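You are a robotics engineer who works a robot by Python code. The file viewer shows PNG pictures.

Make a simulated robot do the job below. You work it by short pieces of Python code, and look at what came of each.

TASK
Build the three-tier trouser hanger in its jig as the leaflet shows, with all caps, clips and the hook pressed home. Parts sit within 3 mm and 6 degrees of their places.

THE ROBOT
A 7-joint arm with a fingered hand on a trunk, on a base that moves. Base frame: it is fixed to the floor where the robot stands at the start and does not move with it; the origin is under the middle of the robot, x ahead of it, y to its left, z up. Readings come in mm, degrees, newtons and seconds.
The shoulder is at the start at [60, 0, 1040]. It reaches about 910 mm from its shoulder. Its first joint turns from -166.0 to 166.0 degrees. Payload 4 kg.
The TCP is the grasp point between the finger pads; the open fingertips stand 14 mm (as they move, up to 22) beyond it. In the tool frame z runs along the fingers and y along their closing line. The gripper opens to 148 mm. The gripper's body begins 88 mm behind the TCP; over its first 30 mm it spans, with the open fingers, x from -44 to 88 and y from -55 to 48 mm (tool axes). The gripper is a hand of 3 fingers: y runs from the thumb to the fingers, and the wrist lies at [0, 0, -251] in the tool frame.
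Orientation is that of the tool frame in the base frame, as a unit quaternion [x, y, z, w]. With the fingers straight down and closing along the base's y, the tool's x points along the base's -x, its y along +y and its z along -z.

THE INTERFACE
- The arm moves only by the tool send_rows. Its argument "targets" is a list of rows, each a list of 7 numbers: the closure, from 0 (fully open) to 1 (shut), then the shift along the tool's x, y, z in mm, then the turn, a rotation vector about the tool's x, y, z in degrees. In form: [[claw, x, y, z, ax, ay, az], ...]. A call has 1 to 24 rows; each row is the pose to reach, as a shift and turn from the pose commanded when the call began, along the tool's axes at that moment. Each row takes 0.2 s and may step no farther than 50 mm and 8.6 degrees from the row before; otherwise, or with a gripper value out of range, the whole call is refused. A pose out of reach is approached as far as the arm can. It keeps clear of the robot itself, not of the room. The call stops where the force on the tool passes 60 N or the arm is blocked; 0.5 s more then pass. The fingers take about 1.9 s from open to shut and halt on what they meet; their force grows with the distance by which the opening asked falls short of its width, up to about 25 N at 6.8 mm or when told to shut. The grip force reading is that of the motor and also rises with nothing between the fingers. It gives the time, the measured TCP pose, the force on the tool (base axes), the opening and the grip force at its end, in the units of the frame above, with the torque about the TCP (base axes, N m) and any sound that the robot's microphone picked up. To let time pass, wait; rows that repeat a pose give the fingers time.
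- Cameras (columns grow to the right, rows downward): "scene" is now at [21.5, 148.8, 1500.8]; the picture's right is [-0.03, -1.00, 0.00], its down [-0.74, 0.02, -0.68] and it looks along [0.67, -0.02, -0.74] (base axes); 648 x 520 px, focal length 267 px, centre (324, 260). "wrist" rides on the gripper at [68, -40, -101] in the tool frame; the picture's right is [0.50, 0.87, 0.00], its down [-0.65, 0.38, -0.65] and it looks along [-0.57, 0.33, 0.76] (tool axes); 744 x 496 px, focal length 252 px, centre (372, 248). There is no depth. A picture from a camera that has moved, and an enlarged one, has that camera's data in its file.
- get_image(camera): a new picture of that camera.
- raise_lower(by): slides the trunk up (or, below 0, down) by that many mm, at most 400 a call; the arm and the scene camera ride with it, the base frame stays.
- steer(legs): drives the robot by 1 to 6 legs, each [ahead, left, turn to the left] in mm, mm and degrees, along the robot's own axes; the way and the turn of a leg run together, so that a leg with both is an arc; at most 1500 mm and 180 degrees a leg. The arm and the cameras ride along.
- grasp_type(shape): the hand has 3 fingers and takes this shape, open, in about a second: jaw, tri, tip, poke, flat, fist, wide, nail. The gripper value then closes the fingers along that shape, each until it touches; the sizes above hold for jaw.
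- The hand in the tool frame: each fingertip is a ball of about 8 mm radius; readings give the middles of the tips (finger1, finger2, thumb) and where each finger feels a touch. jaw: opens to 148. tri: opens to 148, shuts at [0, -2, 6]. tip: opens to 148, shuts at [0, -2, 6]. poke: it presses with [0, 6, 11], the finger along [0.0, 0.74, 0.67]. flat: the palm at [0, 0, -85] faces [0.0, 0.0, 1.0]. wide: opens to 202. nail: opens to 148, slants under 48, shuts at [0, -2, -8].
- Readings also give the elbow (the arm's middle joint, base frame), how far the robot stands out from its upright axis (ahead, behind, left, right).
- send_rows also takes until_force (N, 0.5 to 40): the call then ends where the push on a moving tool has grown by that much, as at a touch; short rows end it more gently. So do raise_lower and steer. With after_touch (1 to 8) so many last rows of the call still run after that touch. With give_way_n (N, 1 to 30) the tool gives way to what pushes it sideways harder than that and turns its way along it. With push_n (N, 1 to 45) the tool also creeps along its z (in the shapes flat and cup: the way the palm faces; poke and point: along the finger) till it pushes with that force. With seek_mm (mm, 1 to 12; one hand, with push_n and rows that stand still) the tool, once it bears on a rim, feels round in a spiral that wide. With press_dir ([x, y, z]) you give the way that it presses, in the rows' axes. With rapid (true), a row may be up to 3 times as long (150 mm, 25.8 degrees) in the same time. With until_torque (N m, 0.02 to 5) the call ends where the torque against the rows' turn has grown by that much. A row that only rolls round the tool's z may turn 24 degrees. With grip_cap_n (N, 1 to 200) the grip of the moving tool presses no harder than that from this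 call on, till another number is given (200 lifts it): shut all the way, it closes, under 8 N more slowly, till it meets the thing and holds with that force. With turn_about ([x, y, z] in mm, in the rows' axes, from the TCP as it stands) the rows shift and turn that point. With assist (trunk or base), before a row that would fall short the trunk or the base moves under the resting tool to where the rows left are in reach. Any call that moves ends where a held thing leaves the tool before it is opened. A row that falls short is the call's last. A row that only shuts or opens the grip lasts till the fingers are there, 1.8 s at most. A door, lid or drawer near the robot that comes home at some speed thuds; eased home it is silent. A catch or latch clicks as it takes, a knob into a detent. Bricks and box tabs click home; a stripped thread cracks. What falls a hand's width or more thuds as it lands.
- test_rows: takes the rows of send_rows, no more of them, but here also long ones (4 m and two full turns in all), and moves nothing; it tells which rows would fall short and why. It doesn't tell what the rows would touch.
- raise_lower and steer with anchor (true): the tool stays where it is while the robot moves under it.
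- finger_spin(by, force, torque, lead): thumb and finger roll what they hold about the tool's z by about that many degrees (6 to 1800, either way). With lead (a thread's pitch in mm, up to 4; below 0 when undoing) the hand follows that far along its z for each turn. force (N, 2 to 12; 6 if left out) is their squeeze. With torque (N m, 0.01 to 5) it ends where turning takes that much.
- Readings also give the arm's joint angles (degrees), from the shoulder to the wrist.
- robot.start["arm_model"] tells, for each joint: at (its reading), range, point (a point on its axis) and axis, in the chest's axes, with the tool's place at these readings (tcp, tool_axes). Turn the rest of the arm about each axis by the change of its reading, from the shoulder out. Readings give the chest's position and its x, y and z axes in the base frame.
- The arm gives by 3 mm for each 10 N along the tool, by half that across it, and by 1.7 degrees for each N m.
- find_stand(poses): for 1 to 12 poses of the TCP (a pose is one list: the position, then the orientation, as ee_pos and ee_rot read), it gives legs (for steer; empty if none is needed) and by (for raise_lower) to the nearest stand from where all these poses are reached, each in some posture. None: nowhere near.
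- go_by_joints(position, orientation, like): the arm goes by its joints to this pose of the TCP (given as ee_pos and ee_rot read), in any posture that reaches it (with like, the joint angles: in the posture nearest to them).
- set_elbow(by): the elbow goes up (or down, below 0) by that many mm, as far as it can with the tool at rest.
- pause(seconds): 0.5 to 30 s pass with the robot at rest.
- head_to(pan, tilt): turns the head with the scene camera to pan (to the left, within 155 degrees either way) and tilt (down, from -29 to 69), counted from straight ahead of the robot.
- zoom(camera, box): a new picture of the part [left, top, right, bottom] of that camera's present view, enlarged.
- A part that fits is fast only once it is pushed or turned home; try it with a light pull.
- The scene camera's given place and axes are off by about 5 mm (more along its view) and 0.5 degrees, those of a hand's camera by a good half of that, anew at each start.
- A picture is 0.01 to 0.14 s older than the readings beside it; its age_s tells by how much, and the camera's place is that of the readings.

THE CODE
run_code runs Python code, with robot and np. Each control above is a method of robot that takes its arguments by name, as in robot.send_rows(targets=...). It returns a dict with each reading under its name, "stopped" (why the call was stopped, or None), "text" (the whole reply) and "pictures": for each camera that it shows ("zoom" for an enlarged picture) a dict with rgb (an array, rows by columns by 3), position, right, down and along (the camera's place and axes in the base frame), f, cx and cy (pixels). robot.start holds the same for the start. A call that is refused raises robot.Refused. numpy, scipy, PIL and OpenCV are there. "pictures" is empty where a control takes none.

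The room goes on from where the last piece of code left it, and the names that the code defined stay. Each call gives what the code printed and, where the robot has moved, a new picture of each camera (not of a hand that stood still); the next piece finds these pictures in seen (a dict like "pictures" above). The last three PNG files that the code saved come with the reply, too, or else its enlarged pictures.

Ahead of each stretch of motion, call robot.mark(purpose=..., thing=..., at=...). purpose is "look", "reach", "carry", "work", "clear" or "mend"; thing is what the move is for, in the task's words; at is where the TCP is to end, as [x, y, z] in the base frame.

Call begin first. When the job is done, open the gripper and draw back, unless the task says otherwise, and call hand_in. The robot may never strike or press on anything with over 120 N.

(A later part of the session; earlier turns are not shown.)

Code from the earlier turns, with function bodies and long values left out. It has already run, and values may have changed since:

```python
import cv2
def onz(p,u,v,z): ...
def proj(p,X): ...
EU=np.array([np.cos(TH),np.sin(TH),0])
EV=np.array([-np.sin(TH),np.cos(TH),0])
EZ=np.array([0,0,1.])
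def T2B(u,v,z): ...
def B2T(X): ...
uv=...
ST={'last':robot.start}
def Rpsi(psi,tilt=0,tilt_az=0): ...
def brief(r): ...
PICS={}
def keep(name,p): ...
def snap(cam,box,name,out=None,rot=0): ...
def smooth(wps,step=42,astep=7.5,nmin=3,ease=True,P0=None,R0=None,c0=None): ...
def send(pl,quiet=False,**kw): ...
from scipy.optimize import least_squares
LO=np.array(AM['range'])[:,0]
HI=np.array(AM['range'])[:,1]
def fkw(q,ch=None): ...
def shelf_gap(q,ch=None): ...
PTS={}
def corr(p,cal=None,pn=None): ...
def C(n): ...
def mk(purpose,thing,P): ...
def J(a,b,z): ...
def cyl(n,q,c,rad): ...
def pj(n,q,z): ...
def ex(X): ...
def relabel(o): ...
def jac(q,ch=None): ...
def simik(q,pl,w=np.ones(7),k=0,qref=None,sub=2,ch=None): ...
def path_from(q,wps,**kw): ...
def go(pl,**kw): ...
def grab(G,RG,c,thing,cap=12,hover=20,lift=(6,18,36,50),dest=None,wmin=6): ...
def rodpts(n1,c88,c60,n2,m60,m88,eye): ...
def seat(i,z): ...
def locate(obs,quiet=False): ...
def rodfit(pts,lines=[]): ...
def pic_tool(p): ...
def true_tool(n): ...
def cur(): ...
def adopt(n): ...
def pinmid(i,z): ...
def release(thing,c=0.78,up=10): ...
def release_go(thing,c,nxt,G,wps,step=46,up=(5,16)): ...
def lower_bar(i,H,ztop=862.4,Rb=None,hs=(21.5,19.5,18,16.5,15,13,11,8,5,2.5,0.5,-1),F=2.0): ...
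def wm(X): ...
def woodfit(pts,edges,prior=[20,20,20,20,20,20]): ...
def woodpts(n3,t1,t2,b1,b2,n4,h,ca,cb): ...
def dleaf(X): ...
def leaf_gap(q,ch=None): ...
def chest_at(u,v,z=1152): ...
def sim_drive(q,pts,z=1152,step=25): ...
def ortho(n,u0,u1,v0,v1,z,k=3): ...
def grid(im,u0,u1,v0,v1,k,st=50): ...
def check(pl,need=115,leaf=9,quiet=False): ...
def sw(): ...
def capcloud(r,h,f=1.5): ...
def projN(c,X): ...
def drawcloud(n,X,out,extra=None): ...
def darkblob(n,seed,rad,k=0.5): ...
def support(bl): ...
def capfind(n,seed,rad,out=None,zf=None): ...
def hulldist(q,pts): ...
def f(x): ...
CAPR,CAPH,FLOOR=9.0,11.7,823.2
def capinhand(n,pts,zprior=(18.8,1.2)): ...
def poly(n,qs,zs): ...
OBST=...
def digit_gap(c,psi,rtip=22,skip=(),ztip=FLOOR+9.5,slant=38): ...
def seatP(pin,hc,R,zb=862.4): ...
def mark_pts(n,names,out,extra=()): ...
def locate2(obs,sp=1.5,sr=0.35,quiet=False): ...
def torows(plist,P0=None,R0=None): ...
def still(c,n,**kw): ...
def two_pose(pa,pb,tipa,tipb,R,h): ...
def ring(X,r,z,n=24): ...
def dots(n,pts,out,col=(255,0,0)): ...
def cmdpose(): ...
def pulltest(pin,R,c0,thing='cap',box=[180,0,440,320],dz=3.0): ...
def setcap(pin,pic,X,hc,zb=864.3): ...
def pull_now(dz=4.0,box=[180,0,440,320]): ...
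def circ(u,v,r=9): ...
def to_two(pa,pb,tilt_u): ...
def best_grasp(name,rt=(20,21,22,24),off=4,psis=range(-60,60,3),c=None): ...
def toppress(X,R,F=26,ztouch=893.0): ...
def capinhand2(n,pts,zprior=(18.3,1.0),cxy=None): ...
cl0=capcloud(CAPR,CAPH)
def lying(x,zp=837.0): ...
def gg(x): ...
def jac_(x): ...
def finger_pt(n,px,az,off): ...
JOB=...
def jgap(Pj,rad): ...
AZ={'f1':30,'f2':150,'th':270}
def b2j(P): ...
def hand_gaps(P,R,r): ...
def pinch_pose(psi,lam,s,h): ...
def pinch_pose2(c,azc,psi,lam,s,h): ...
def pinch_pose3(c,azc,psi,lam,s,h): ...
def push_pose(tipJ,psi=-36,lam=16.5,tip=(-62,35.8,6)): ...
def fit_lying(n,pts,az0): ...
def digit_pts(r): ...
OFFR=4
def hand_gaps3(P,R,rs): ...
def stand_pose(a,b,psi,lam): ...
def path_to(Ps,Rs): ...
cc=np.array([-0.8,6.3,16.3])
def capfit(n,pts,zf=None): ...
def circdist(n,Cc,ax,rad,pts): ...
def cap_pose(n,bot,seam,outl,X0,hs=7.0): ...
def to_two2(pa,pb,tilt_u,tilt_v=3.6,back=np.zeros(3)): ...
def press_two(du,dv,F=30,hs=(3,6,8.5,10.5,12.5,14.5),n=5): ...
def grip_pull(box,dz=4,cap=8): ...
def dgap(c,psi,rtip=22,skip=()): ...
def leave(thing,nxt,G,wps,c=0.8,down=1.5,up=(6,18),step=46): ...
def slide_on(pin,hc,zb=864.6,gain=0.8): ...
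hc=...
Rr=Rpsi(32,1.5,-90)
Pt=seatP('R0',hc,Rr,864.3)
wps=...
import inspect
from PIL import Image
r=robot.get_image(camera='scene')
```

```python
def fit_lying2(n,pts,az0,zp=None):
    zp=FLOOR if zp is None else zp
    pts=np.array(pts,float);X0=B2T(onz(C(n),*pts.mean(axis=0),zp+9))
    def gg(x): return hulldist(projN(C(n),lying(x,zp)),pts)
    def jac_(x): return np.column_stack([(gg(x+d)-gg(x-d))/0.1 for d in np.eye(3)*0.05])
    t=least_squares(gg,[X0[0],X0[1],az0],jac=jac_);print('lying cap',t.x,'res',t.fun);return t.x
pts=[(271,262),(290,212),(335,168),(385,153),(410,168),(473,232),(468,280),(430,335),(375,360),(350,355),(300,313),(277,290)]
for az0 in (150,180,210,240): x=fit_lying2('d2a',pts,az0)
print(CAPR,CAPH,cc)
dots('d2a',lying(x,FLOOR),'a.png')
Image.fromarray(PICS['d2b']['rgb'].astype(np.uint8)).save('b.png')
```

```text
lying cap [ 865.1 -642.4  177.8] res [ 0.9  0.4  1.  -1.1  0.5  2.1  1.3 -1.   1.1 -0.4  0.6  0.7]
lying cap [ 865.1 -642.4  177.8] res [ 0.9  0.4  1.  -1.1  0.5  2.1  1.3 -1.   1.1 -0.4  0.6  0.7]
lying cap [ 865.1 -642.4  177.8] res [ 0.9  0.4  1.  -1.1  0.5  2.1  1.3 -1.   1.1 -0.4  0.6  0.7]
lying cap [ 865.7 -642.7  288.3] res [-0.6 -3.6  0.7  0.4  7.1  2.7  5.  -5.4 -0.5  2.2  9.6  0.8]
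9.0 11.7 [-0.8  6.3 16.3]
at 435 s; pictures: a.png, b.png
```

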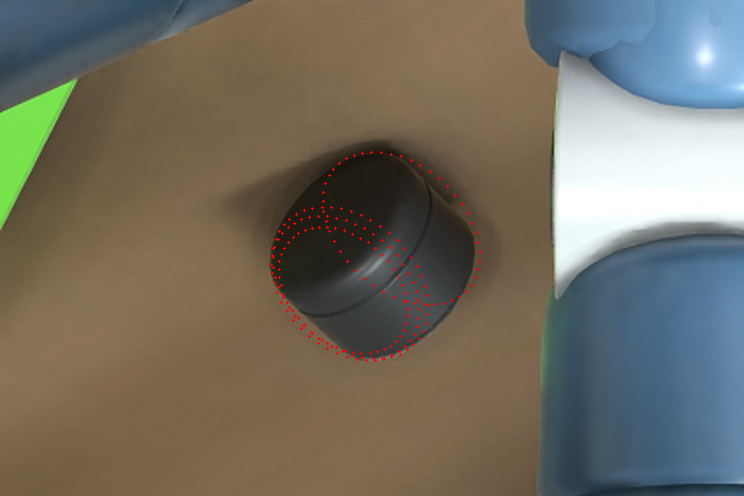

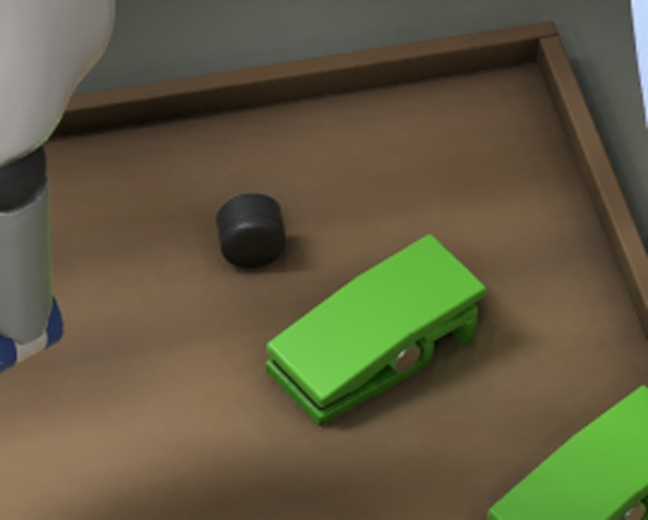

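```python
print(list(PICS.keys())[-90:])
print(ST['last']['text'])
print(LO,HI,OFFR)
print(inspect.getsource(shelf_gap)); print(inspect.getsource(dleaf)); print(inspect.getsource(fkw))
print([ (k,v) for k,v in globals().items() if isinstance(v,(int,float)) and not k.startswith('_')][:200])
x=fit_lying2('d2a',pts,180);dots('d2a',lying(x,FLOOR),'a.png');dots('d2b',lying(x,FLOOR),'b.png')
```

```text
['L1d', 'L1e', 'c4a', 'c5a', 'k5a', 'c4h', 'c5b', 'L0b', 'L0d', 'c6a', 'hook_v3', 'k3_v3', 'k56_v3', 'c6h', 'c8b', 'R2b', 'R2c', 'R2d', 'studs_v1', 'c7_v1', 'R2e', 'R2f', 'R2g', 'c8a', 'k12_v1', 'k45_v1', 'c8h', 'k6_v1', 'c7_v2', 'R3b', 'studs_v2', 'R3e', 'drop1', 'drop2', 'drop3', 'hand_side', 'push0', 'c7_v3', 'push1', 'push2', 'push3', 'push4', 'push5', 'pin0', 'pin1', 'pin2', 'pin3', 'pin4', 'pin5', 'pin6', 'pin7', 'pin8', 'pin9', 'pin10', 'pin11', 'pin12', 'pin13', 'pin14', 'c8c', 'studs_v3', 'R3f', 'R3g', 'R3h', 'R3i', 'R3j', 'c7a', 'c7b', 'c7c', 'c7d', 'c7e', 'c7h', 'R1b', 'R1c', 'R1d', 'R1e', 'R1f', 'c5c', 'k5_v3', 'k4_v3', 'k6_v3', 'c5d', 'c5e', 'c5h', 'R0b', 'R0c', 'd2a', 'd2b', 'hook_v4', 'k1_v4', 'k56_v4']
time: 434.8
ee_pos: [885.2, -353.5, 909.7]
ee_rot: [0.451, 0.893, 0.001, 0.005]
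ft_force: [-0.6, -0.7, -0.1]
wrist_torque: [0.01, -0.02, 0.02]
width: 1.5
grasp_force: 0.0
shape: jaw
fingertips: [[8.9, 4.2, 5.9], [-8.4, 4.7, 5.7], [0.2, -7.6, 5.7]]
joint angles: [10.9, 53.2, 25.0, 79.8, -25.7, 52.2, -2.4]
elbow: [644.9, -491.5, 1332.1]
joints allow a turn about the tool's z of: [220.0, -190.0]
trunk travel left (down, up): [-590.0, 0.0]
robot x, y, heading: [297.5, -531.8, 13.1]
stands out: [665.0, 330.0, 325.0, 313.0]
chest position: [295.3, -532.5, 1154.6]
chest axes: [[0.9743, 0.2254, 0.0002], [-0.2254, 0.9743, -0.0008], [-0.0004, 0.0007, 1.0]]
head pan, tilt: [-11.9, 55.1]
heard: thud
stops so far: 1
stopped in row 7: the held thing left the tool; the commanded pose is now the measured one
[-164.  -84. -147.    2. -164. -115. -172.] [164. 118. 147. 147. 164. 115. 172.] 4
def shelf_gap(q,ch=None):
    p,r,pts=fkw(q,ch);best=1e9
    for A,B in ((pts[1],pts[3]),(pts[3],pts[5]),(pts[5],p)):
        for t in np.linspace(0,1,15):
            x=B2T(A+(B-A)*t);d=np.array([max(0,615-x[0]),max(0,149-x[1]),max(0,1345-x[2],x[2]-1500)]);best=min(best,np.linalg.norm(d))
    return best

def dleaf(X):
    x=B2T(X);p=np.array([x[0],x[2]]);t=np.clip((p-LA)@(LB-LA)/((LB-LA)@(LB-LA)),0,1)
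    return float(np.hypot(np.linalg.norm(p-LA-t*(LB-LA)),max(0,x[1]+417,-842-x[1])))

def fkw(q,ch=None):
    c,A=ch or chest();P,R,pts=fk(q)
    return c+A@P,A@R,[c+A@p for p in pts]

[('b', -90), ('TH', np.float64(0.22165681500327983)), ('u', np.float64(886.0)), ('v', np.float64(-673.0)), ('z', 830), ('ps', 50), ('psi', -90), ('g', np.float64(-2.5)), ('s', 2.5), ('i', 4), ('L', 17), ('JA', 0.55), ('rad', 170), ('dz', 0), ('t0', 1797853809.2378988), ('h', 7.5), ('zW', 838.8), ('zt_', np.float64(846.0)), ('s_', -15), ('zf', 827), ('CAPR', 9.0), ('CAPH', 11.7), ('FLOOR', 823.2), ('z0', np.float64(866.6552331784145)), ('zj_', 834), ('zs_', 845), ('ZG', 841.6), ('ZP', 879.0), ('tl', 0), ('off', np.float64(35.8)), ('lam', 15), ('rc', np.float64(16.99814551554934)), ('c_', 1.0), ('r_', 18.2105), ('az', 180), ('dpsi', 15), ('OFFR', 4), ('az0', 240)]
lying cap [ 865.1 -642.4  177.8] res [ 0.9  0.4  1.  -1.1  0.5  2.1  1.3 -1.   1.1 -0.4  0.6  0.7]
at 435 s; pictures: a.png, b.png
```

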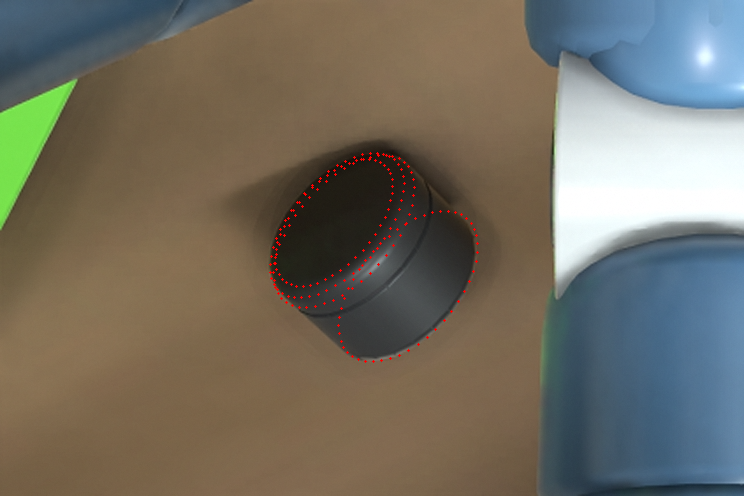

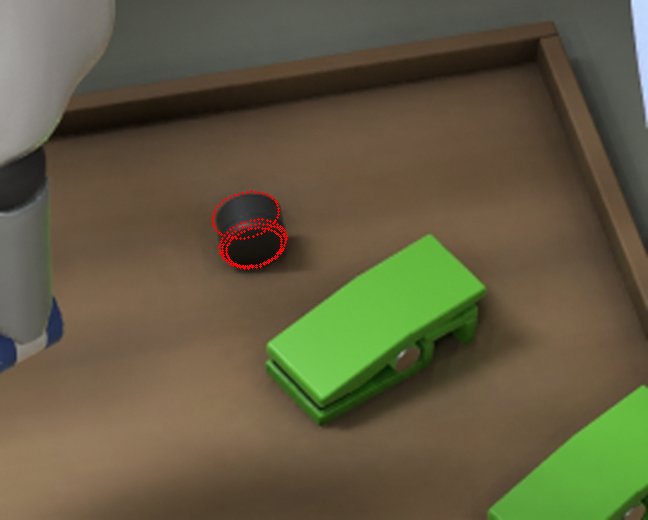

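```python
LY=x.copy()
im=Image.fromarray(PICS['k4_v3']['rgb'].astype(np.uint8)); im.save('a.png')
print(OBST['k4'])
P0,R0=cur()
for ps in (60,75,90,110,130,-60,-90):
    Rp=Rpsi(-18);Rs=Rpsi(ps,52,ps+180)
    pl=smooth([(1,T2B(859,-640,845),Rp)])
    pl+=smooth([(1,T2B(860,-635,865),Rp),(1,T2B(865,-615,860),Rs)],P0=pl[-1][1],R0=Rp,c0=1)
    print(ps,end=' ');check(pl)
```

```text
(array([[ 823.6, -637.7],
       [ 844.2, -686.1],
       [ 822.7, -695. ],
       [ 802.5, -646.6]]), 845)
60 rows 23 leaf gaps [-75. -62. -18.  97.  -4.] end swivel 169 end q [-108.  128.   13.  -52. -114.   63. -152.] margins [ 56. -10. 121. -54.  50. -12.  20.] NOT OK
75 rows 25 leaf gaps [-66. -60.   8. 114.  74.] end swivel 45 end q [ -299. -2063.   136.  5754.  -358. -2565.  -365.] margins [ -434. -2349. -1045. -5655.  -928. -2450.  -817.] NOT OK
90 rows 26 leaf gaps [-76. -76.  17. -15.  32.] end swivel -19 end q [ 597.  -34. -505.  862.  -77.  196. -139.] margins [-554. -252. -367. -715.   56. -200.  -48.] NOT OK
110 rows 29 leaf gaps [-75. -64. 191. 167. 216.] end swivel 5 end q [-18.  73.  -5.  62. -59.  59. -54.] margins [146.   6. 123. -36. 105.   5. 118.] NOT OK
130 rows 31 leaf gaps [ 20.  24. 151. 167. 216.] end swivel 5 end q [-17.  64.  -6.  84. -84.  41. -42.] margins [147.  39. 123.  30.  80.  38. 129.] OK
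-60 rows 20 leaf gaps [-65. -65. -47. -18.  -5.] end swivel -27 end q [24. 85. 27. 36.  4. 98. 48.] margins [130.  18. 119.  -4. 139.   1. 124.] NOT OK
-90 rows 23 leaf gaps [-70. -70. -23.  56.  -4.] end swivel 155 end q [ 700. -597. -330. 1023.  -38. -211.  741.] margins [-587. -513. -278. -876.  -16. -137. -731.] NOT OK
at 435 s; pictures: a.png
```

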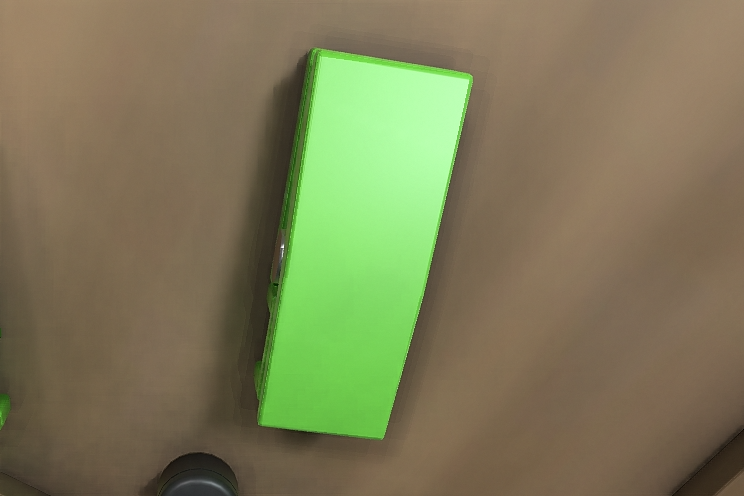

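```python
SADDLE={'k1':(2,3),'k2':(2,3),'k3':(0,1),'k4':(1,2),'k5':(1,2),'k6':(0,3)}
def tgap(X,rad,skip=()):
    x=B2T(X);best=(1e9,None)
    for k,(pg,zt) in OBST.items():
        if k in skip: continue
        if k in SADDLE:
            i=list(SADDLE[k]);j=[a for a in range(4) if a not in i];A=pg[j].mean(0);B=pg[i].mean(0)
            t=np.clip((x[:2]-A)@(B-A)/((B-A)@(B-A)),0,1);zt=np.interp(t,[0,0.5,1],[835,843,846])
        d=-cv2.pointPolygonTest(pg.astype(np.float32),(float(x[0]),float(x[1])),True)
        g=np.hypot(max(d,0),max(0,x[2]-zt))-rad
        if g<best[0]: best=(round(float(g),1),k)
    return best
def hand_model(rs):
    out=[]
    for (k,a),r_ in zip(AZ.items(),rs):
        e=np.array([np.cos(np.radians(a)),np.sin(np.radians(a)),0]);dp=digit_pts(r_)
        out+=[(k,e*x+[0,0,z],rad) for x,z,rad in dp[::2]+dp[-1:]]
        m=np.array(dp[-1][:2]);b=np.array([36,-88])
        out+=[(k,e*p[0]+[0,0,p[1]],12.5) for p in (m+(b-m)*t for t in (0.33,0.66,1))]
    out+=[('palm',np.array([40*np.cos(a),40*np.sin(a),z]),12) for a in np.radians(np.arange(0,360,30)) for z in (-98,-120)]
    return out
def hand_tray(P,R,rs,skip=()):
    g={}
    for k,p,rad in hand_model(rs):
        v=tgap(P+R@p,rad,skip)
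        if k not in g or v[0]<g[k][0]: g[k]=v
    return g
q0=np.array(ST['last']['joint angles'])
def evalq(pl):
    p0,R0,_=fkw(q0);P0,Rm=cur()
    qs=simik(q0,[(c_,P+(p0-P0),R) for c_,P,R in pl]);Q=np.array(qs);lg=np.array([leaf_gap(q) for q in qs]).min(axis=0)
    return lg.min().round(0),np.minimum(Q-LO,HI-Q).min().round(0),qs[-1].round(0)
Rp=Rpsi(-18);pl0=smooth([(1,T2B(859,-640,845),Rp)])
for (u_,v_,ps) in [(865,-615,140),(865,-600,150),(865,-590,165),(865,-585,180),(850,-590,170),(800,-595,130),(800,-595,150),(790,-600,110),(780,-600,90),(860,-470,140),(860,-480,170),(800,-330,90),(800,-330,120),(800,-330,150)]:
    Rs=Rpsi(ps,52,ps+180)
    pl=pl0+smooth([(1,T2B(860,-635,870),Rp),(1,T2B(u_,v_,865),Rs),(1,T2B(u_,v_,845),Rs)],P0=pl0[-1][1],R0=Rp,c0=1)
    print(u_,v_,ps,evalq(pl),hand_tray(T2B(u_,v_,845),Rs,[22,22,12]))
print('pick')
for ps in (-2,-10,-18,-25):
  for lam in (0,5,10):
    R=Rpsi(ps,lam,ps+180);M=T2B(865.6,-642.4,FLOOR+9+3);P=M-R@np.array([0,9.2,5.7]);print(ps,lam,B2T(P),hand_tray(P,R,[22.5]*3))
```

```text
865 -615 140 (np.float64(27.0), np.float64(37.0), array([ -18.,   64.,   -9.,   91., -102.,   34.,  -30.])) {'f1': (1.0, 'k4'), 'f2': (6.8, 'k3'), 'th': (36.7, 'rimF'), 'palm': (27.9, 'k3')}
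865 -600 150 (np.float64(20.0), np.float64(41.0), array([ -18.,   62.,  -10.,   96., -122.,   31.,  -17.])) {'f1': (8.5, 'k4'), 'f2': (-7.6, 'k3'), 'th': (35.4, 'rimF'), 'palm': (31.0, 'k3')}
865 -590 165 (np.float64(-34.0), np.float64(33.0), array([ 38.,  85.,  59., 102.,  29., -63., 110.])) {'f1': (7.7, 'k4'), 'f2': (-8.4, 'k3'), 'th': (34.3, 'rimF'), 'palm': (35.1, 'k3')}
865 -585 180 (np.float64(-56.0), np.float64(30.0), array([ 47.,  88.,  62., 105.,  23., -50.,  96.])) {'f1': (2.5, 'k4'), 'f2': (-6.2, 'k3'), 'th': (33.8, 'rimF'), 'palm': (41.6, 'hook')}
850 -590 170 (np.float64(-52.0), np.float64(31.0), array([ 44.,  87.,  61., 107.,  24., -61., 105.])) {'f1': (6.6, 'k4'), 'f2': (-5.9, 'k3'), 'th': (47.8, 'rimF'), 'palm': (34.4, 'hookbase')}
800 -595 130 (np.float64(10.0), np.float64(39.0), array([-20.,  61.,  -4.,  98., -92.,  44., -27.])) {'f1': (6.7, 'hookbase'), 'f2': (-8.1, 'k3'), 'th': (31.3, 'k4'), 'palm': (31.8, 'hook')}
800 -595 150 (np.float64(-13.0), np.float64(34.0), array([ -20.,   58.,   -9.,  111., -130.,   38.,   -5.])) {'f1': (14.8, 'hookbase'), 'f2': (-2.4, 'k3'), 'th': (33.1, 'k4'), 'palm': (28.0, 'hookbase')}
790 -600 110 (np.float64(27.0), np.float64(33.0), array([-17.,  66.,   2.,  83., -71.,  59., -37.])) {'f1': (0.7, 'hookbase'), 'f2': (-6.9, 'k3'), 'th': (30.2, 'k4'), 'palm': (32.9, 'hook')}
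780 -600 90 (np.float64(1.0), np.float64(22.0), array([-15.,  74.,   5.,  64., -56.,  75., -40.])) {'f1': (2.3, 'hook'), 'f2': (4.7, 'k3'), 'th': (35.2, 'k4'), 'palm': (29.3, 'k3')}
860 -470 140 (np.float64(16.0), np.float64(35.0), array([-28.,  68.,  -1.,  79., -82.,  46., -44.])) {'f1': (10.8, 'k1'), 'f2': (1.0, 'rimL'), 'th': (34.2, 'k3'), 'palm': (21.9, 'k1')}
860 -480 170 (np.float64(-10.0), np.float64(37.0), array([ 23.,  81.,  55., 100.,  34., -64., 117.])) {'f1': (-10.7, 'k3'), 'f2': (2.6, 'k1'), 'th': (32.9, 'k3'), 'palm': (18.1, 'k1')}
800 -330 90 (np.float64(-64.0), np.float64(-1926.0), array([-1486.,  1230.,  -958.,  1248., -1013.,  1885.,   161.])) {'f1': (65.3, 'rimL'), 'f2': (65.0, 'rimL'), 'th': (54.1, 'rimL'), 'palm': (150.9, 'rimL')}
800 -330 120 (np.float64(-43.0), np.float64(-781.0), array([-275.,   12., -219.,  178., -905.,   31., -321.])) {'f1': (55.4, 'rimL'), 'f2': (74.2, 'rimL'), 'th': (55.5, 'rimL'), 'palm': (128.5, 'rimL')}
800 -330 150 (np.float64(39.0), np.float64(44.0), array([-39.,  68.,   4.,  80., -83.,  52., -43.])) {'f1': (43.2, 'rimL'), 'f2': (80.4, 'rimL'), 'th': (59.6, 'rimL'), 'palm': (93.1, 'rimL')}
pick
-2 0 [ 856.4 -642.1  840.9] {'f1': (33.0, 'rimF'), 'f2': (21.1, 'k4'), 'th': (-4.4, 'k4'), 'palm': (81.6, 'k4')}
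-2 5 [ 856.9 -642.1  841.7] {'f1': (31.6, 'rimF'), 'f2': (21.1, 'k4'), 'th': (-2.3, 'k4'), 'palm': (83.5, 'k4')}
-2 10 [ 857.5 -642.1  842.4] {'f1': (29.5, 'rimF'), 'f2': (21.1, 'k4'), 'th': (-0.0, 'k4'), 'palm': (85.4, 'k4')}
-10 0 [ 856.5 -640.8  840.9] {'f1': (28.9, 'rimF'), 'f2': (17.9, 'k4'), 'th': (-1.8, 'k4'), 'palm': (81.6, 'k4')}
-10 5 [ 857.1 -640.9  841.7] {'f1': (27.5, 'rimF'), 'f2': (18.6, 'k4'), 'th': (0.3, 'k4'), 'palm': (82.5, 'k4')}
-10 10 [ 857.7 -641.   842.4] {'f1': (25.5, 'rimF'), 'f2': (18.6, 'k4'), 'th': (2.4, 'k4'), 'palm': (83.8, 'k4')}
-18 0 [ 856.9 -639.6  840.9] {'f1': (25.3, 'rimF'), 'f2': (13.4, 'k4'), 'th': (1.5, 'k4'), 'palm': (81.8, 'k4')}
-18 5 [ 857.4 -639.7  841.7] {'f1': (23.9, 'rimF'), 'f2': (14.1, 'k4'), 'th': (3.2, 'k4'), 'palm': (82.1, 'k4')}
-18 10 [ 857.9 -639.9  842.4] {'f1': (22.1, 'rimF'), 'f2': (14.9, 'k4'), 'th': (5.2, 'k4'), 'palm': (82.6, 'k4')}
-25 0 [ 857.3 -638.5  840.9] {'f1': (22.5, 'rimF'), 'f2': (9.7, 'k4'), 'th': (5.5, 'k4'), 'palm': (82.3, 'k4')}
-25 5 [ 857.7 -638.7  841.7] {'f1': (21.1, 'rimF'), 'f2': (10.3, 'k4'), 'th': (6.5, 'k4'), 'palm': (82.2, 'k4')}
-25 10 [ 858.3 -639.   842.4] {'f1': (19.7, 'rimF'), 'f2': (10.9, 'k4'), 'th': (7.9, 'k4'), 'palm': (81.8, 'k4')}
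at 435 s; pictures: none, as the robot has not moved
```

```python
Rp=Rpsi(-15,4,165);M=T2B(865.6,-642.4,FLOOR+12);G=M-Rp@np.array([0,9.2,5.7])
mk('mend','cap',G)
pl=smooth([(0.8,T2B(845,-625,885),Rpsi(-8,3,165)),(0.8,G+EZ*22,Rp)],step=30)
r=go(pl,grip_cap_n=200)
snap('wrist',[290,130,450,260],'e0','a.png')
snap('wrist',[150,40,600,340],'e0w','b.png')
dots('e0',lying(LY,FLOOR),'a.png')
```

```text
rows 8 leaf gaps [ 45.  49. 193. 165. 214.] end swivel -17 end q [ 11.  75.  17.  40. -17.  71.  16.] margins [152.  43. 123.  38. 139.  44. 156.] OK
t 437.1 stop: None | uvz [ 856.5 -640.7  863.1] psi -15.1 zax [-4.3  1. ] | F [ 0.   0.  -1.3] Tq [-0.01, -0.01, 0.0] w 30.1 g 0.1
   q [11.1, 75.1, 16.6, 39.7, -16.4, 71.1, 15.4] elbow [ 563.3 -634.1 1208.5] chest [ 172.6 -584.1 1155.1] tips [[21.0, 11.5, 6.1], [-20.6, 10.8, 6.2], [-0.3, -23.1, 5.6]]
   > joints allow a turn about the tool's z of: [170.0, -200.0]
   > stops so far: 1
   swivel -16 leaf gaps [ 45.  49. 274. 289. 292.]
at 437 s; pictures: scene, wrist, b.png, a.png
```

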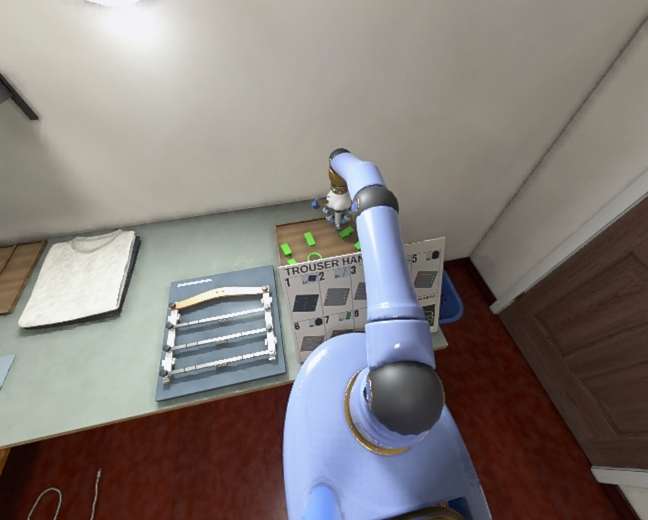

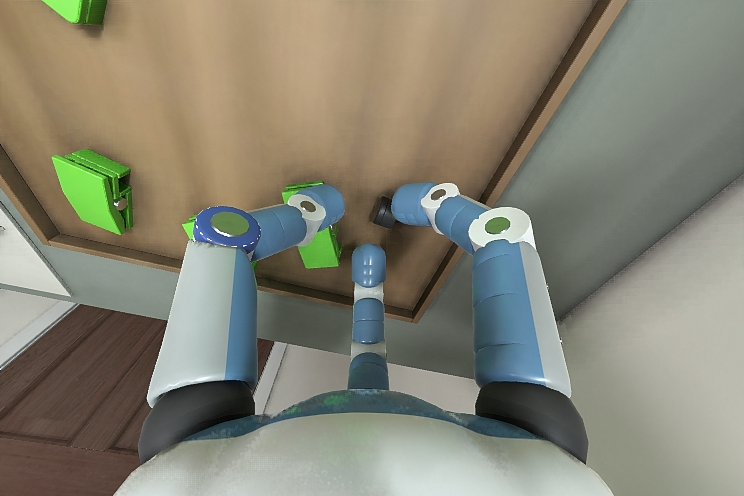

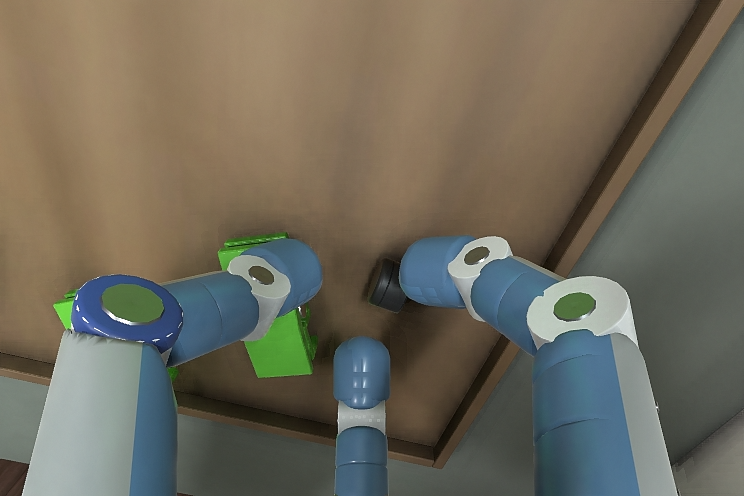

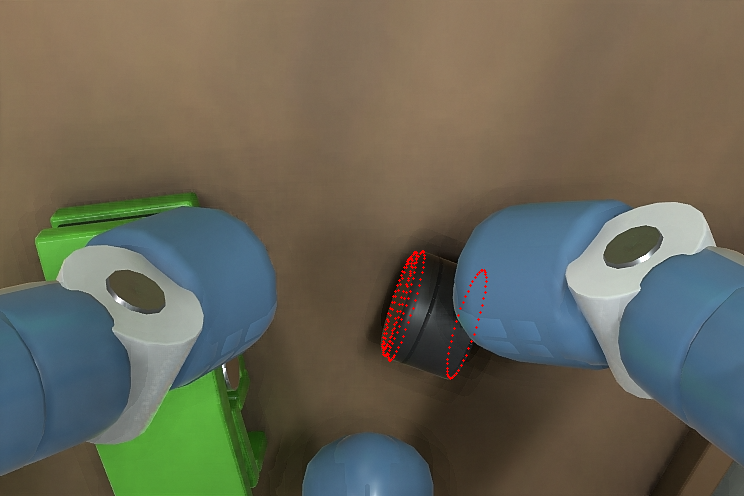

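```python
adopt('e0')
M=T2B(866.3,-642.4,FLOOR+12);G=M-Rp@np.array([0,9.2,5.7]);print(B2T(G))
r=send([(0.8,G+EZ*h,Rp) for h in (15,9,5,2,0,-1)],until_force=2.5)
snap('wrist',[290,130,450,260],'e1');dots('e1',lying(LY,FLOOR),'a.png')
```

```text
[ 857.8 -640.1  841.5]
t 438.7 stop: None | uvz [ 859.9 -639.4  841.7] psi -15.1 zax [-3.7  1.4] | F [ 0.2 -0.3  2.2] Tq [-0.05, 0.0, -0.03] w 30.2 g 0.0
   q [10.9, 77.7, 16.5, 38.0, -16.4, 69.4, 15.1] elbow [ 565.6 -636.9 1194.1] chest [ 172.3 -584.2 1155.2] tips [[21.0, 11.5, 6.1], [-18.9, 10.9, 6.1], [-0.3, -23.1, 5.6]]
   > touch: [-, [-16.6, 14.9, 15.4], -]
   > joints allow a turn about the tool's z of: [170.0, -190.0]
   > stops so far: 1
at 439 s; pictures: scene, wrist, a.png
```

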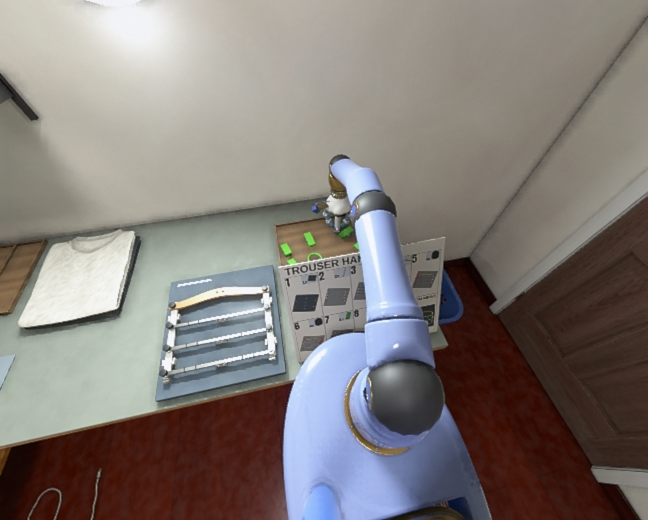

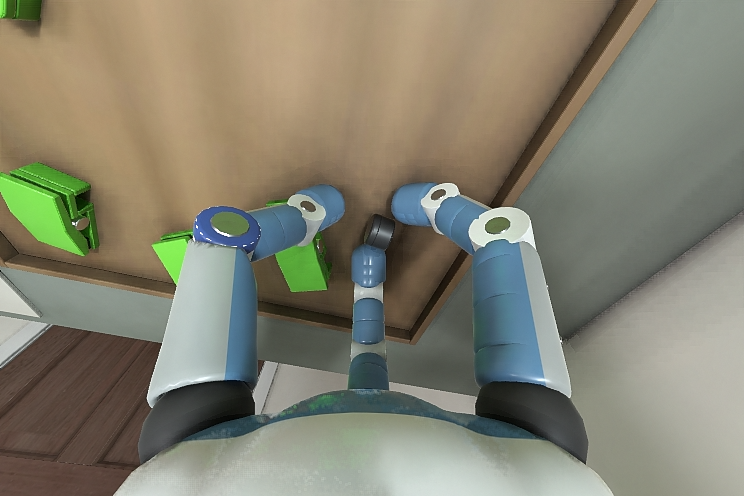

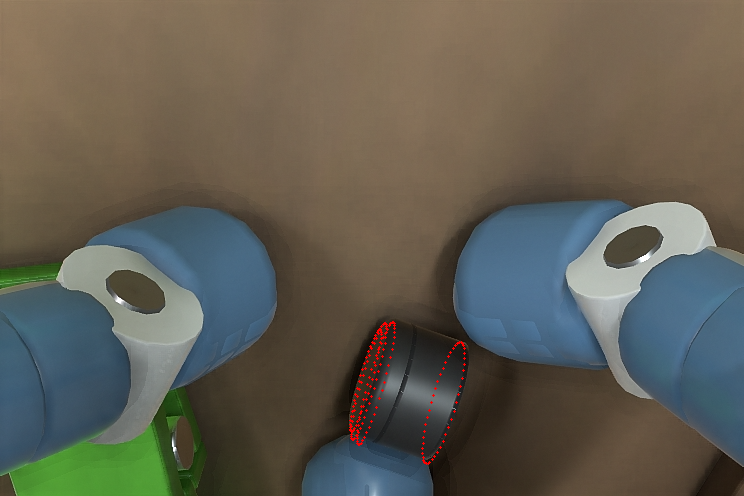

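```python
P,R=adopt('e1');print(B2T(P))
T=T2B(857.9,-640.0,B2T(P)[2]+0.3)
r=send([(0.8,T,R)],quiet=True)
brief(r)
r=still(1,2,grip_cap_n=12)
snap('wrist',[290,130,450,260],'e2');dots('e2',lying(LY,FLOOR),'a.png')
```

```text
[ 859.2 -640.   841.2]
t 439.4 stop: None | uvz [ 857.3 -639.1  841.6] psi -15.1 zax [-3.7  1.4] | F [0.7 0.1 1.5] Tq [-0.01, -0.02, 0.01] w 30.9 g 0.0
   q [11.0, 77.2, 16.5, 39.2, -16.4, 68.8, 15.2] elbow [ 566.7 -638.9 1197.3] chest [ 172.5 -584.2 1155.1] tips [[21.0, 11.5, 6.1], [-18.4, 11.9, 6.1], [-0.3, -23.1, 5.6]]
   > touch: [-, [-15.8, 15.5, 15.8], -]
   > joints allow a turn about the tool's z of: [170.0, -200.0]
   > stops so far: 1
t 441.3 stop: None | uvz [ 857.2 -639.   841.2] psi -15.1 zax [-3.7  1.4] | F [-0.8 -0.6  0.4] Tq [0.01, -0.01, 0.02] w 10.9 g 11.9
   q [11.0, 77.3, 16.5, 39.1, -16.3, 68.9, 15.2] elbow [ 566.7 -638.  1192.7] chest [ 172.5 -584.1 1155.1] tips [[13.0, 6.6, 5.1], [-14.7, 7.3, 5.3], [0.4, -3.6, 2.9]]
   > mean force: [0.16, -0.31, 0.81]
   > touch: [[7.2, 5.8, 4.1], [-10.7, 5.6, 5.5], [-0.3, 1.7, 4.7]]
   > joints allow a turn about the tool's z of: [170.0, -200.0]
   > stops so far: 1
at 441 s; pictures: scene, wrist, a.png
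```

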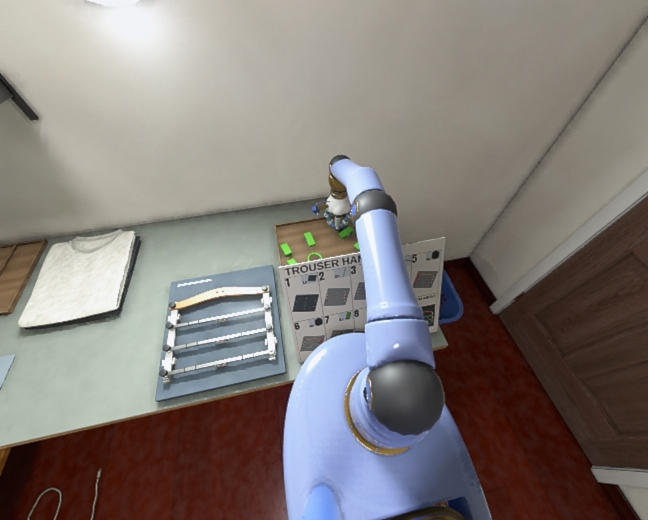

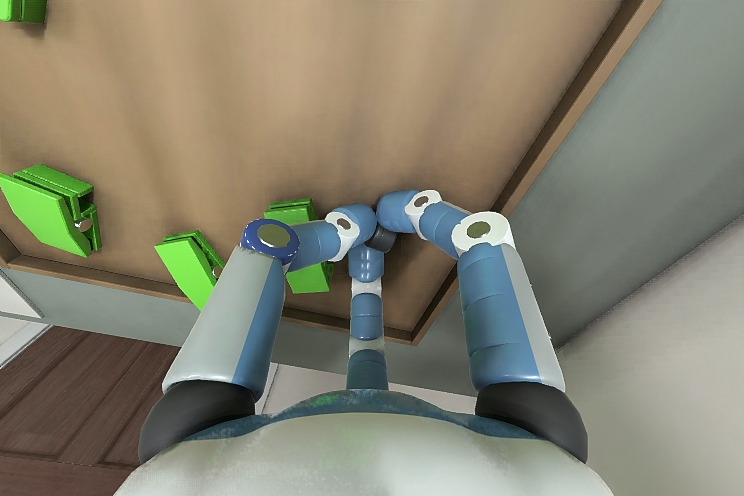

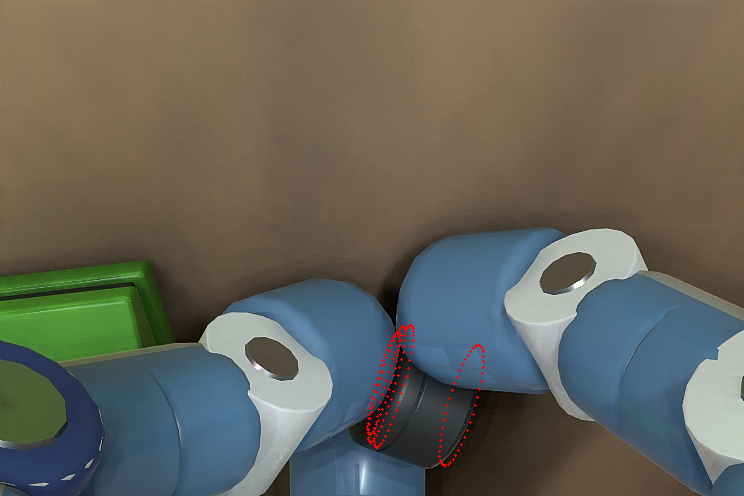

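```python
P,R=cur()
Rs=Rpsi(150,53,330);S=T2B(810,-335,868)
mk('carry','cap',S-EZ*24)
r=send([(1,P+EZ*h,R) for h in (4,12,24)])
snap('wrist',[320,175,420,255],'e3','a.png')
```

```text
t 442.6 stop: None | uvz [ 857.  -638.5  865.7] psi -15.1 zax [-3.7  1.4] | F [-0.3 -1.   0.1] Tq [0.03, -0.02, -0.02] w 10.7 g 12.1
   q [11.2, 74.4, 16.6, 40.5, -16.0, 70.3, 15.3] elbow [ 562.9 -634.8 1211.5] chest [ 172.5 -584.1 1155.1] tips [[13.0, 6.6, 5.1], [-14.7, 7.3, 5.3], [-0.9, -3.6, 4.3]]
   > touch: [[7.9, 6.5, 3.1], [-10.0, 6.1, 5.4], [-0.1, 0.7, 3.5]]
   > joints allow a turn about the tool's z of: [170.0, -200.0]
   > stops so far: 1
at 443 s; pictures: scene, wrist, a.png
```

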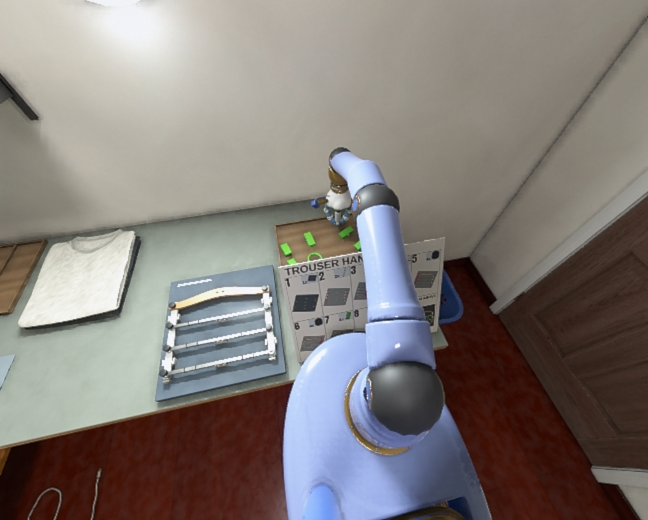

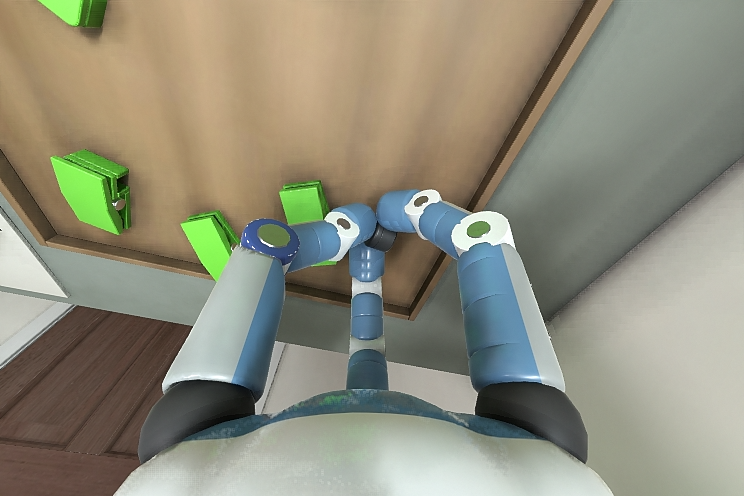

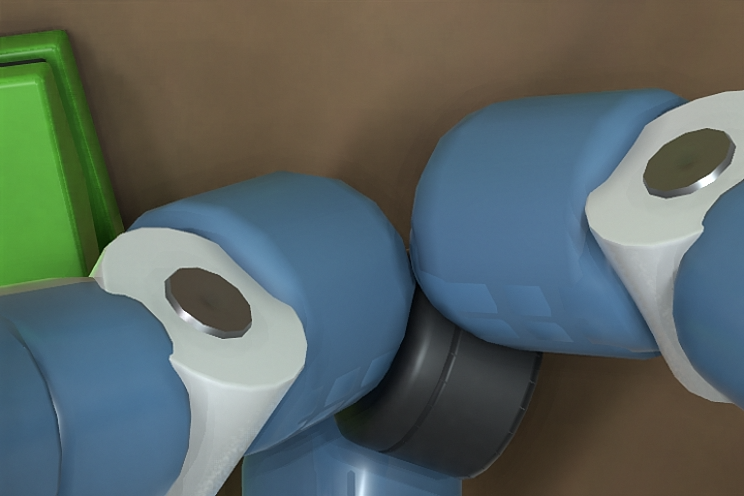

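```python
Pw,Rw=true_tool('e3')
def axq(a,b):
    ax=np.array([np.sin(np.radians(a)),np.cos(np.radians(a))*np.cos(np.radians(b)),np.cos(np.radians(a))*np.sin(np.radians(b))]);return ax
def g(x):
    ax=-axq(x[3],x[4]);e1=np.cross([0,0,1.],ax);e1/=np.linalg.norm(e1);Q=np.column_stack([e1,np.cross(ax,e1),ax])
    B=x[:3]-ax*CAPH/2;Bw=Pw+Rw@B;aw=Rw@ax
    return np.r_[circdist('e3',Bw,aw,9,[(542,352),(535,380),(522,412),(500,450),(470,478)])/2,circdist('e3',Bw+aw*7,aw,9,[(460,330),(448,370),(430,410),(405,440),(385,452)])/2,
      hulldist(projN(C('e3'),Pw+(cl0@Q.T+B)@Rw.T),np.array([(440,473),(385,453),(350,440),(336,420)],float))/2,(x[0]+1)/1.0,(x[2]-7)/3]
t=least_squares(g,[-1,7,7,0,0],jac=lambda x:np.column_stack([(g(x+d)-g(x-d))/0.1 for d in np.eye(5)*0.05]));print(t.x,t.fun)
hx=t.x;axh=axq(hx[3],hx[4]);cch=hx[:3]
for lam in (50,54,58):
    R_=Rpsi(150,lam,330);ax=R_@axh;ext=5.85*abs(ax[2])+9*np.sqrt(1-ax[2]**2)
    Pt=T2B(810,-335,820+ext)-R_@cch
    low={k:round(min((Pt+R_@p)[2]-rad for kk,p,rad in hand_model([21,21,14]) if kk==k)-820,1) for k in ('f1','f2','th','palm')}
    print(lam,'axis from vertical %.0f'%np.degrees(np.arccos(-ax[2])),B2T(ax*100),B2T(Pt),low)
```

```text
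[ 0.8  6.9  6.2  4.2 -1.6] [ 0.4  1.   1.   0.7  0.3  1.5  0.4  0.4  1.1  0.3  0.4 -0.2 -0.5 -0.2
  1.8 -0.3]
50 axis from vertical 42 [-61.   26.9 -74.5] [ 810.1 -334.2  839.6] {'f1': np.float64(-1.2), 'f2': np.float64(-1.2), 'th': np.float64(17.5), 'palm': np.float64(40.0)}
54 axis from vertical 38 [-56.4  24.2 -79. ] [ 809.5 -333.8  839.4] {'f1': np.float64(-1.7), 'f2': np.float64(-1.7), 'th': np.float64(18.2), 'palm': np.float64(32.6)}
58 axis from vertical 34 [-51.5  21.3 -83. ] [ 808.9 -333.5  839. ] {'f1': np.float64(-2.1), 'f2': np.float64(-2.1), 'th': np.float64(18.7), 'palm': np.float64(25.0)}
at 443 s; pictures: none, as the robot has not moved
```

```python
Rs=Rpsi(150,54,330);S=T2B(809.5,-334,839.4)
wps=[(1,T2B(845,-570,888),Rpsi(40,8,220)),(1,T2B(825,-460,892),Rpsi(100,28,280)),(1,T2B(811,-350,878),Rpsi(142,50,322)),(1,S+EZ*12,Rs)]
pl=smooth(wps,step=28,astep=7)
print(min(min(v[0] for v in hand_tray(P,R,[16,16,8]).values()) for c,P,R in pl))
print([tuple(evalq(pl[:k])[2]) for k in (1,)] if 0 else '')
check(pl)
q0=np.array(ST['last']['joint angles']);p0,R0_,_=fkw(q0);P0,Rm=cur()
for q in simik(q0,[(c_,P+(p0-P0),R) for c_,P,R in pl])[::3]: print(q.round(0),leaf_gap(q).round(0),B2T(fkw(q)[2][5]))
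```

```text
25.3

rows 27 leaf gaps [ 48.  48. 169. 182. 253.] end swivel -5 end q [-38.  68.   5.  78. -86.  54. -42.] margins [126.  44. 125.  38.  78.  38. 115.] OK
[ 11.  74.  17.  40. -17.  71.  13.] [ 48.  53. 274. 284. 290.] [ 874.1 -638.7 1118.1]
[  9.  74.  19.  40. -20.  74.  -4.] [ 51.  56. 274. 255. 281.] [ 877.1 -605.8 1128. ]
[  6.  73.  21.  41. -24.  75. -19.] [ 57.  63. 271. 231. 280.] [ 875.5 -567.8 1134.7]
[  2.  72.  21.  43. -30.  76. -32.] [ 60.  66. 266. 215. 284.] [ 870.  -514.8 1135.3]
[ -5.  71.  20.  45. -36.  76. -43.] [ 64.  69. 253. 204. 289.] [ 854.2 -446.4 1129.7]
[-11.  70.  20.  50. -43.  75. -52.] [ 73.  72. 231. 197. 270.] [ 826.8 -380.3 1120.5]
[-17.  67.  18.  58. -52.  70. -56.] [ 88.  71. 203. 190. 256.] [ 781.4 -317.3 1105.6]
[-26.  65.  14.  68. -64.  63. -53.] [104.  60. 180. 182. 253.] [ 716.6 -260.1 1076.2]
[-34.  65.   8.  76. -78.  57. -49.] [110.  57. 171. 188. 261.] [ 656.2 -229.6 1035.4]
at 443 s; pictures: none, as the robot has not moved
```

```python
mk('carry','cap',S)
r=go(pl)
snap('wrist',[320,175,420,255],'e4','a.png')
P,R=cur();uv=proj(corr(keep('tmp',robot.get_image(camera='scene')['pictures']['scene'])),P);print(uv)
snap('scene',[int(uv[0]-40),int(uv[1]-32),int(uv[0]+40),int(uv[1]+32)],'e4s','b.png')
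```

```text
rows 27 leaf gaps [ 48.  48. 169. 182. 253.] end swivel -5 end q [-38.  68.   5.  78. -86.  54. -42.] margins [126.  44. 125.  38.  78.  38. 115.] OK
t 448.8 stop: None | uvz [ 808.1 -333.9  850. ] psi 150.2 zax [ 40.  -23.4] | F [ 0.9 -0.4  0.7] Tq [-0.01, -0.02, 0.01] w 10.7 g 11.6
   q [-36.8, 68.3, 6.7, 78.4, -86.9, 55.1, -42.2] elbow [ 492.  -385.4 1245.8] chest [ 172.4 -585.4 1154.2] tips [[11.0, 7.0, 5.2], [-15.0, 5.5, 3.9], [-0.9, -3.6, 4.3]]
   > touch: [[7.3, 6.2, 4.1], [-10.3, 5.5, 4.0], [-0.1, 0.6, 4.2]]
   > joints allow a turn about the tool's z of: [300.0, -130.0]
   > stops so far: 1
   swivel -6 leaf gaps [ 97.  45. 169. 200. 275.]
Traceback (most recent call last):
  File "code253", line 4, in <module>
    P,R=cur();uv=proj(corr(keep('tmp',robot.get_image(camera='scene')['pictures']['scene'])),P);print(uv)
                      ~~~~^^^^^^^^^^^^^^^^^^^^^^^^^^^^^^^^^^^^^^^^^^^^^^^^^^^^^^^^^^^^^^^^^^
  File "code31", line 7, in corr
    d=(cal or CAL)[p['cam']];A=np.column_stack([p['right'],p['down'],p['along']]).astype(float)
                   ~^^^^^^^
KeyError: 'cam'
at 449 s; pictures: scene, wrist, a.png
```

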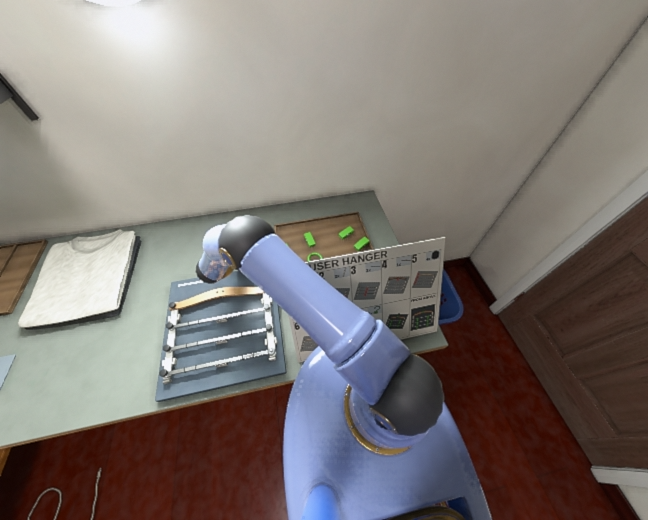

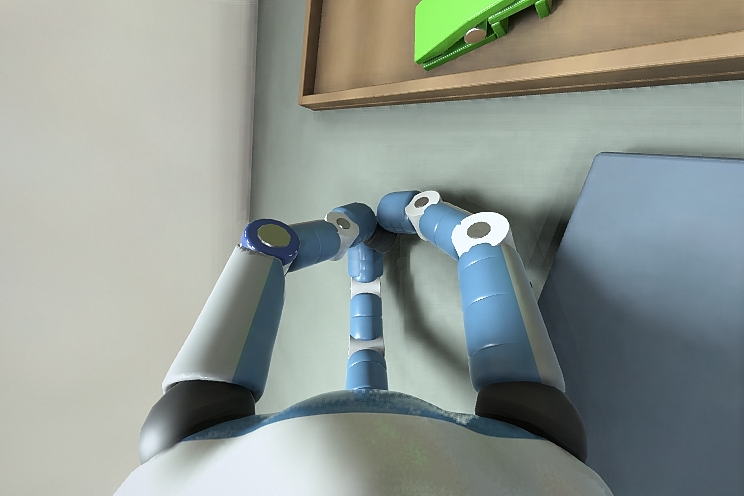

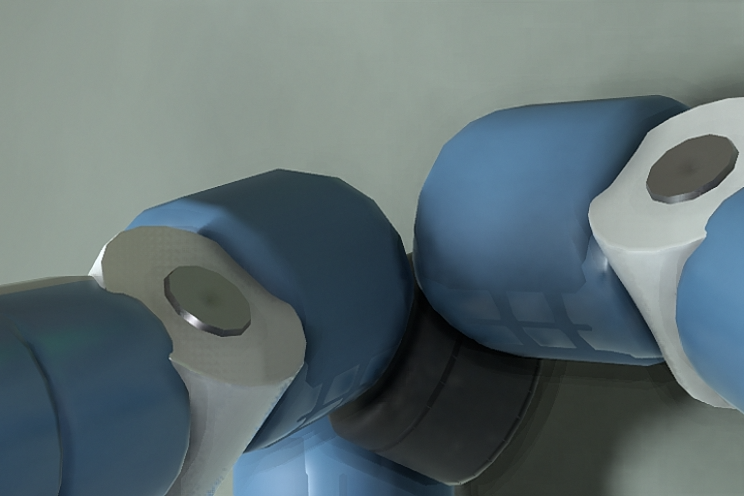

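```python
OBST['plate']=(np.array([B2T(J(a,b,837))[:2] for a,b in ((204,-175),(204,175),(-150,175),(-150,-175))]),837)
P,R=cur()
for du in (0,10,16): print(du,hand_tray(T2B(808+du,-334,838.5),R,[23,23,20]))
T=T2B(822,-334,839.4)
r=send([(1,T2B(814,-334,848),R),(1,T2B(820,-334,846),R)],quiet=True)
r=send([(1,T+EZ*h,R) for h in (4.5,3,1.5,0,-1.5,-3)],until_force=2)
snap('wrist',[320,175,420,255],'e5','a.png')
```

```text
0 {'f1': (0.2, 'plate'), 'f2': (32.7, 'plate'), 'th': (53.7, 'rimL'), 'palm': (14.7, 'plate')}
10 {'f1': (8.4, 'plate'), 'f2': (39.0, 'plate'), 'th': (53.6, 'rimL'), 'palm': (14.7, 'plate')}
16 {'f1': (13.1, 'plate'), 'f2': (43.2, 'plate'), 'th': (53.5, 'rimL'), 'palm': (15.4, 'plate')}
t 451.6 stop: stopped in row 6: the force on the tool changed by as much as was asked; the commanded pose now lies on the row's line, as far along as the tool got | uvz [ 822.3 -332.6  839.3] psi 150.1 zax [ 40.  -23.5] | F [-0.2  1.1 -0.1] Tq [-0.04, -0.01, 0.0] w 10.6 g 12.3
   q [-36.2, 71.2, 6.4, 74.0, -86.4, 54.6, -44.1] elbow [ 500.2 -382.8 1230. ] chest [ 172.4 -585.3 1154.2] tips [[13.4, 5.3, 4.3], [-14.1, 7.7, 4.8], [-0.9, -3.6, 4.3]]
   > touch: [[7.6, 4.6, 4.0], [-8.8, 5.9, 4.0], [-0.8, 1.0, 4.4]]
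   > joints allow a turn about the tool's z of: [220.0, -120.0]
   > stops so far: 1
   > stopped in row 6: the force on the tool changed by as much as was asked; the commanded pose now lies on the row's line, as far along as the tool got
at 452 s; pictures: scene, wrist, a.png
```

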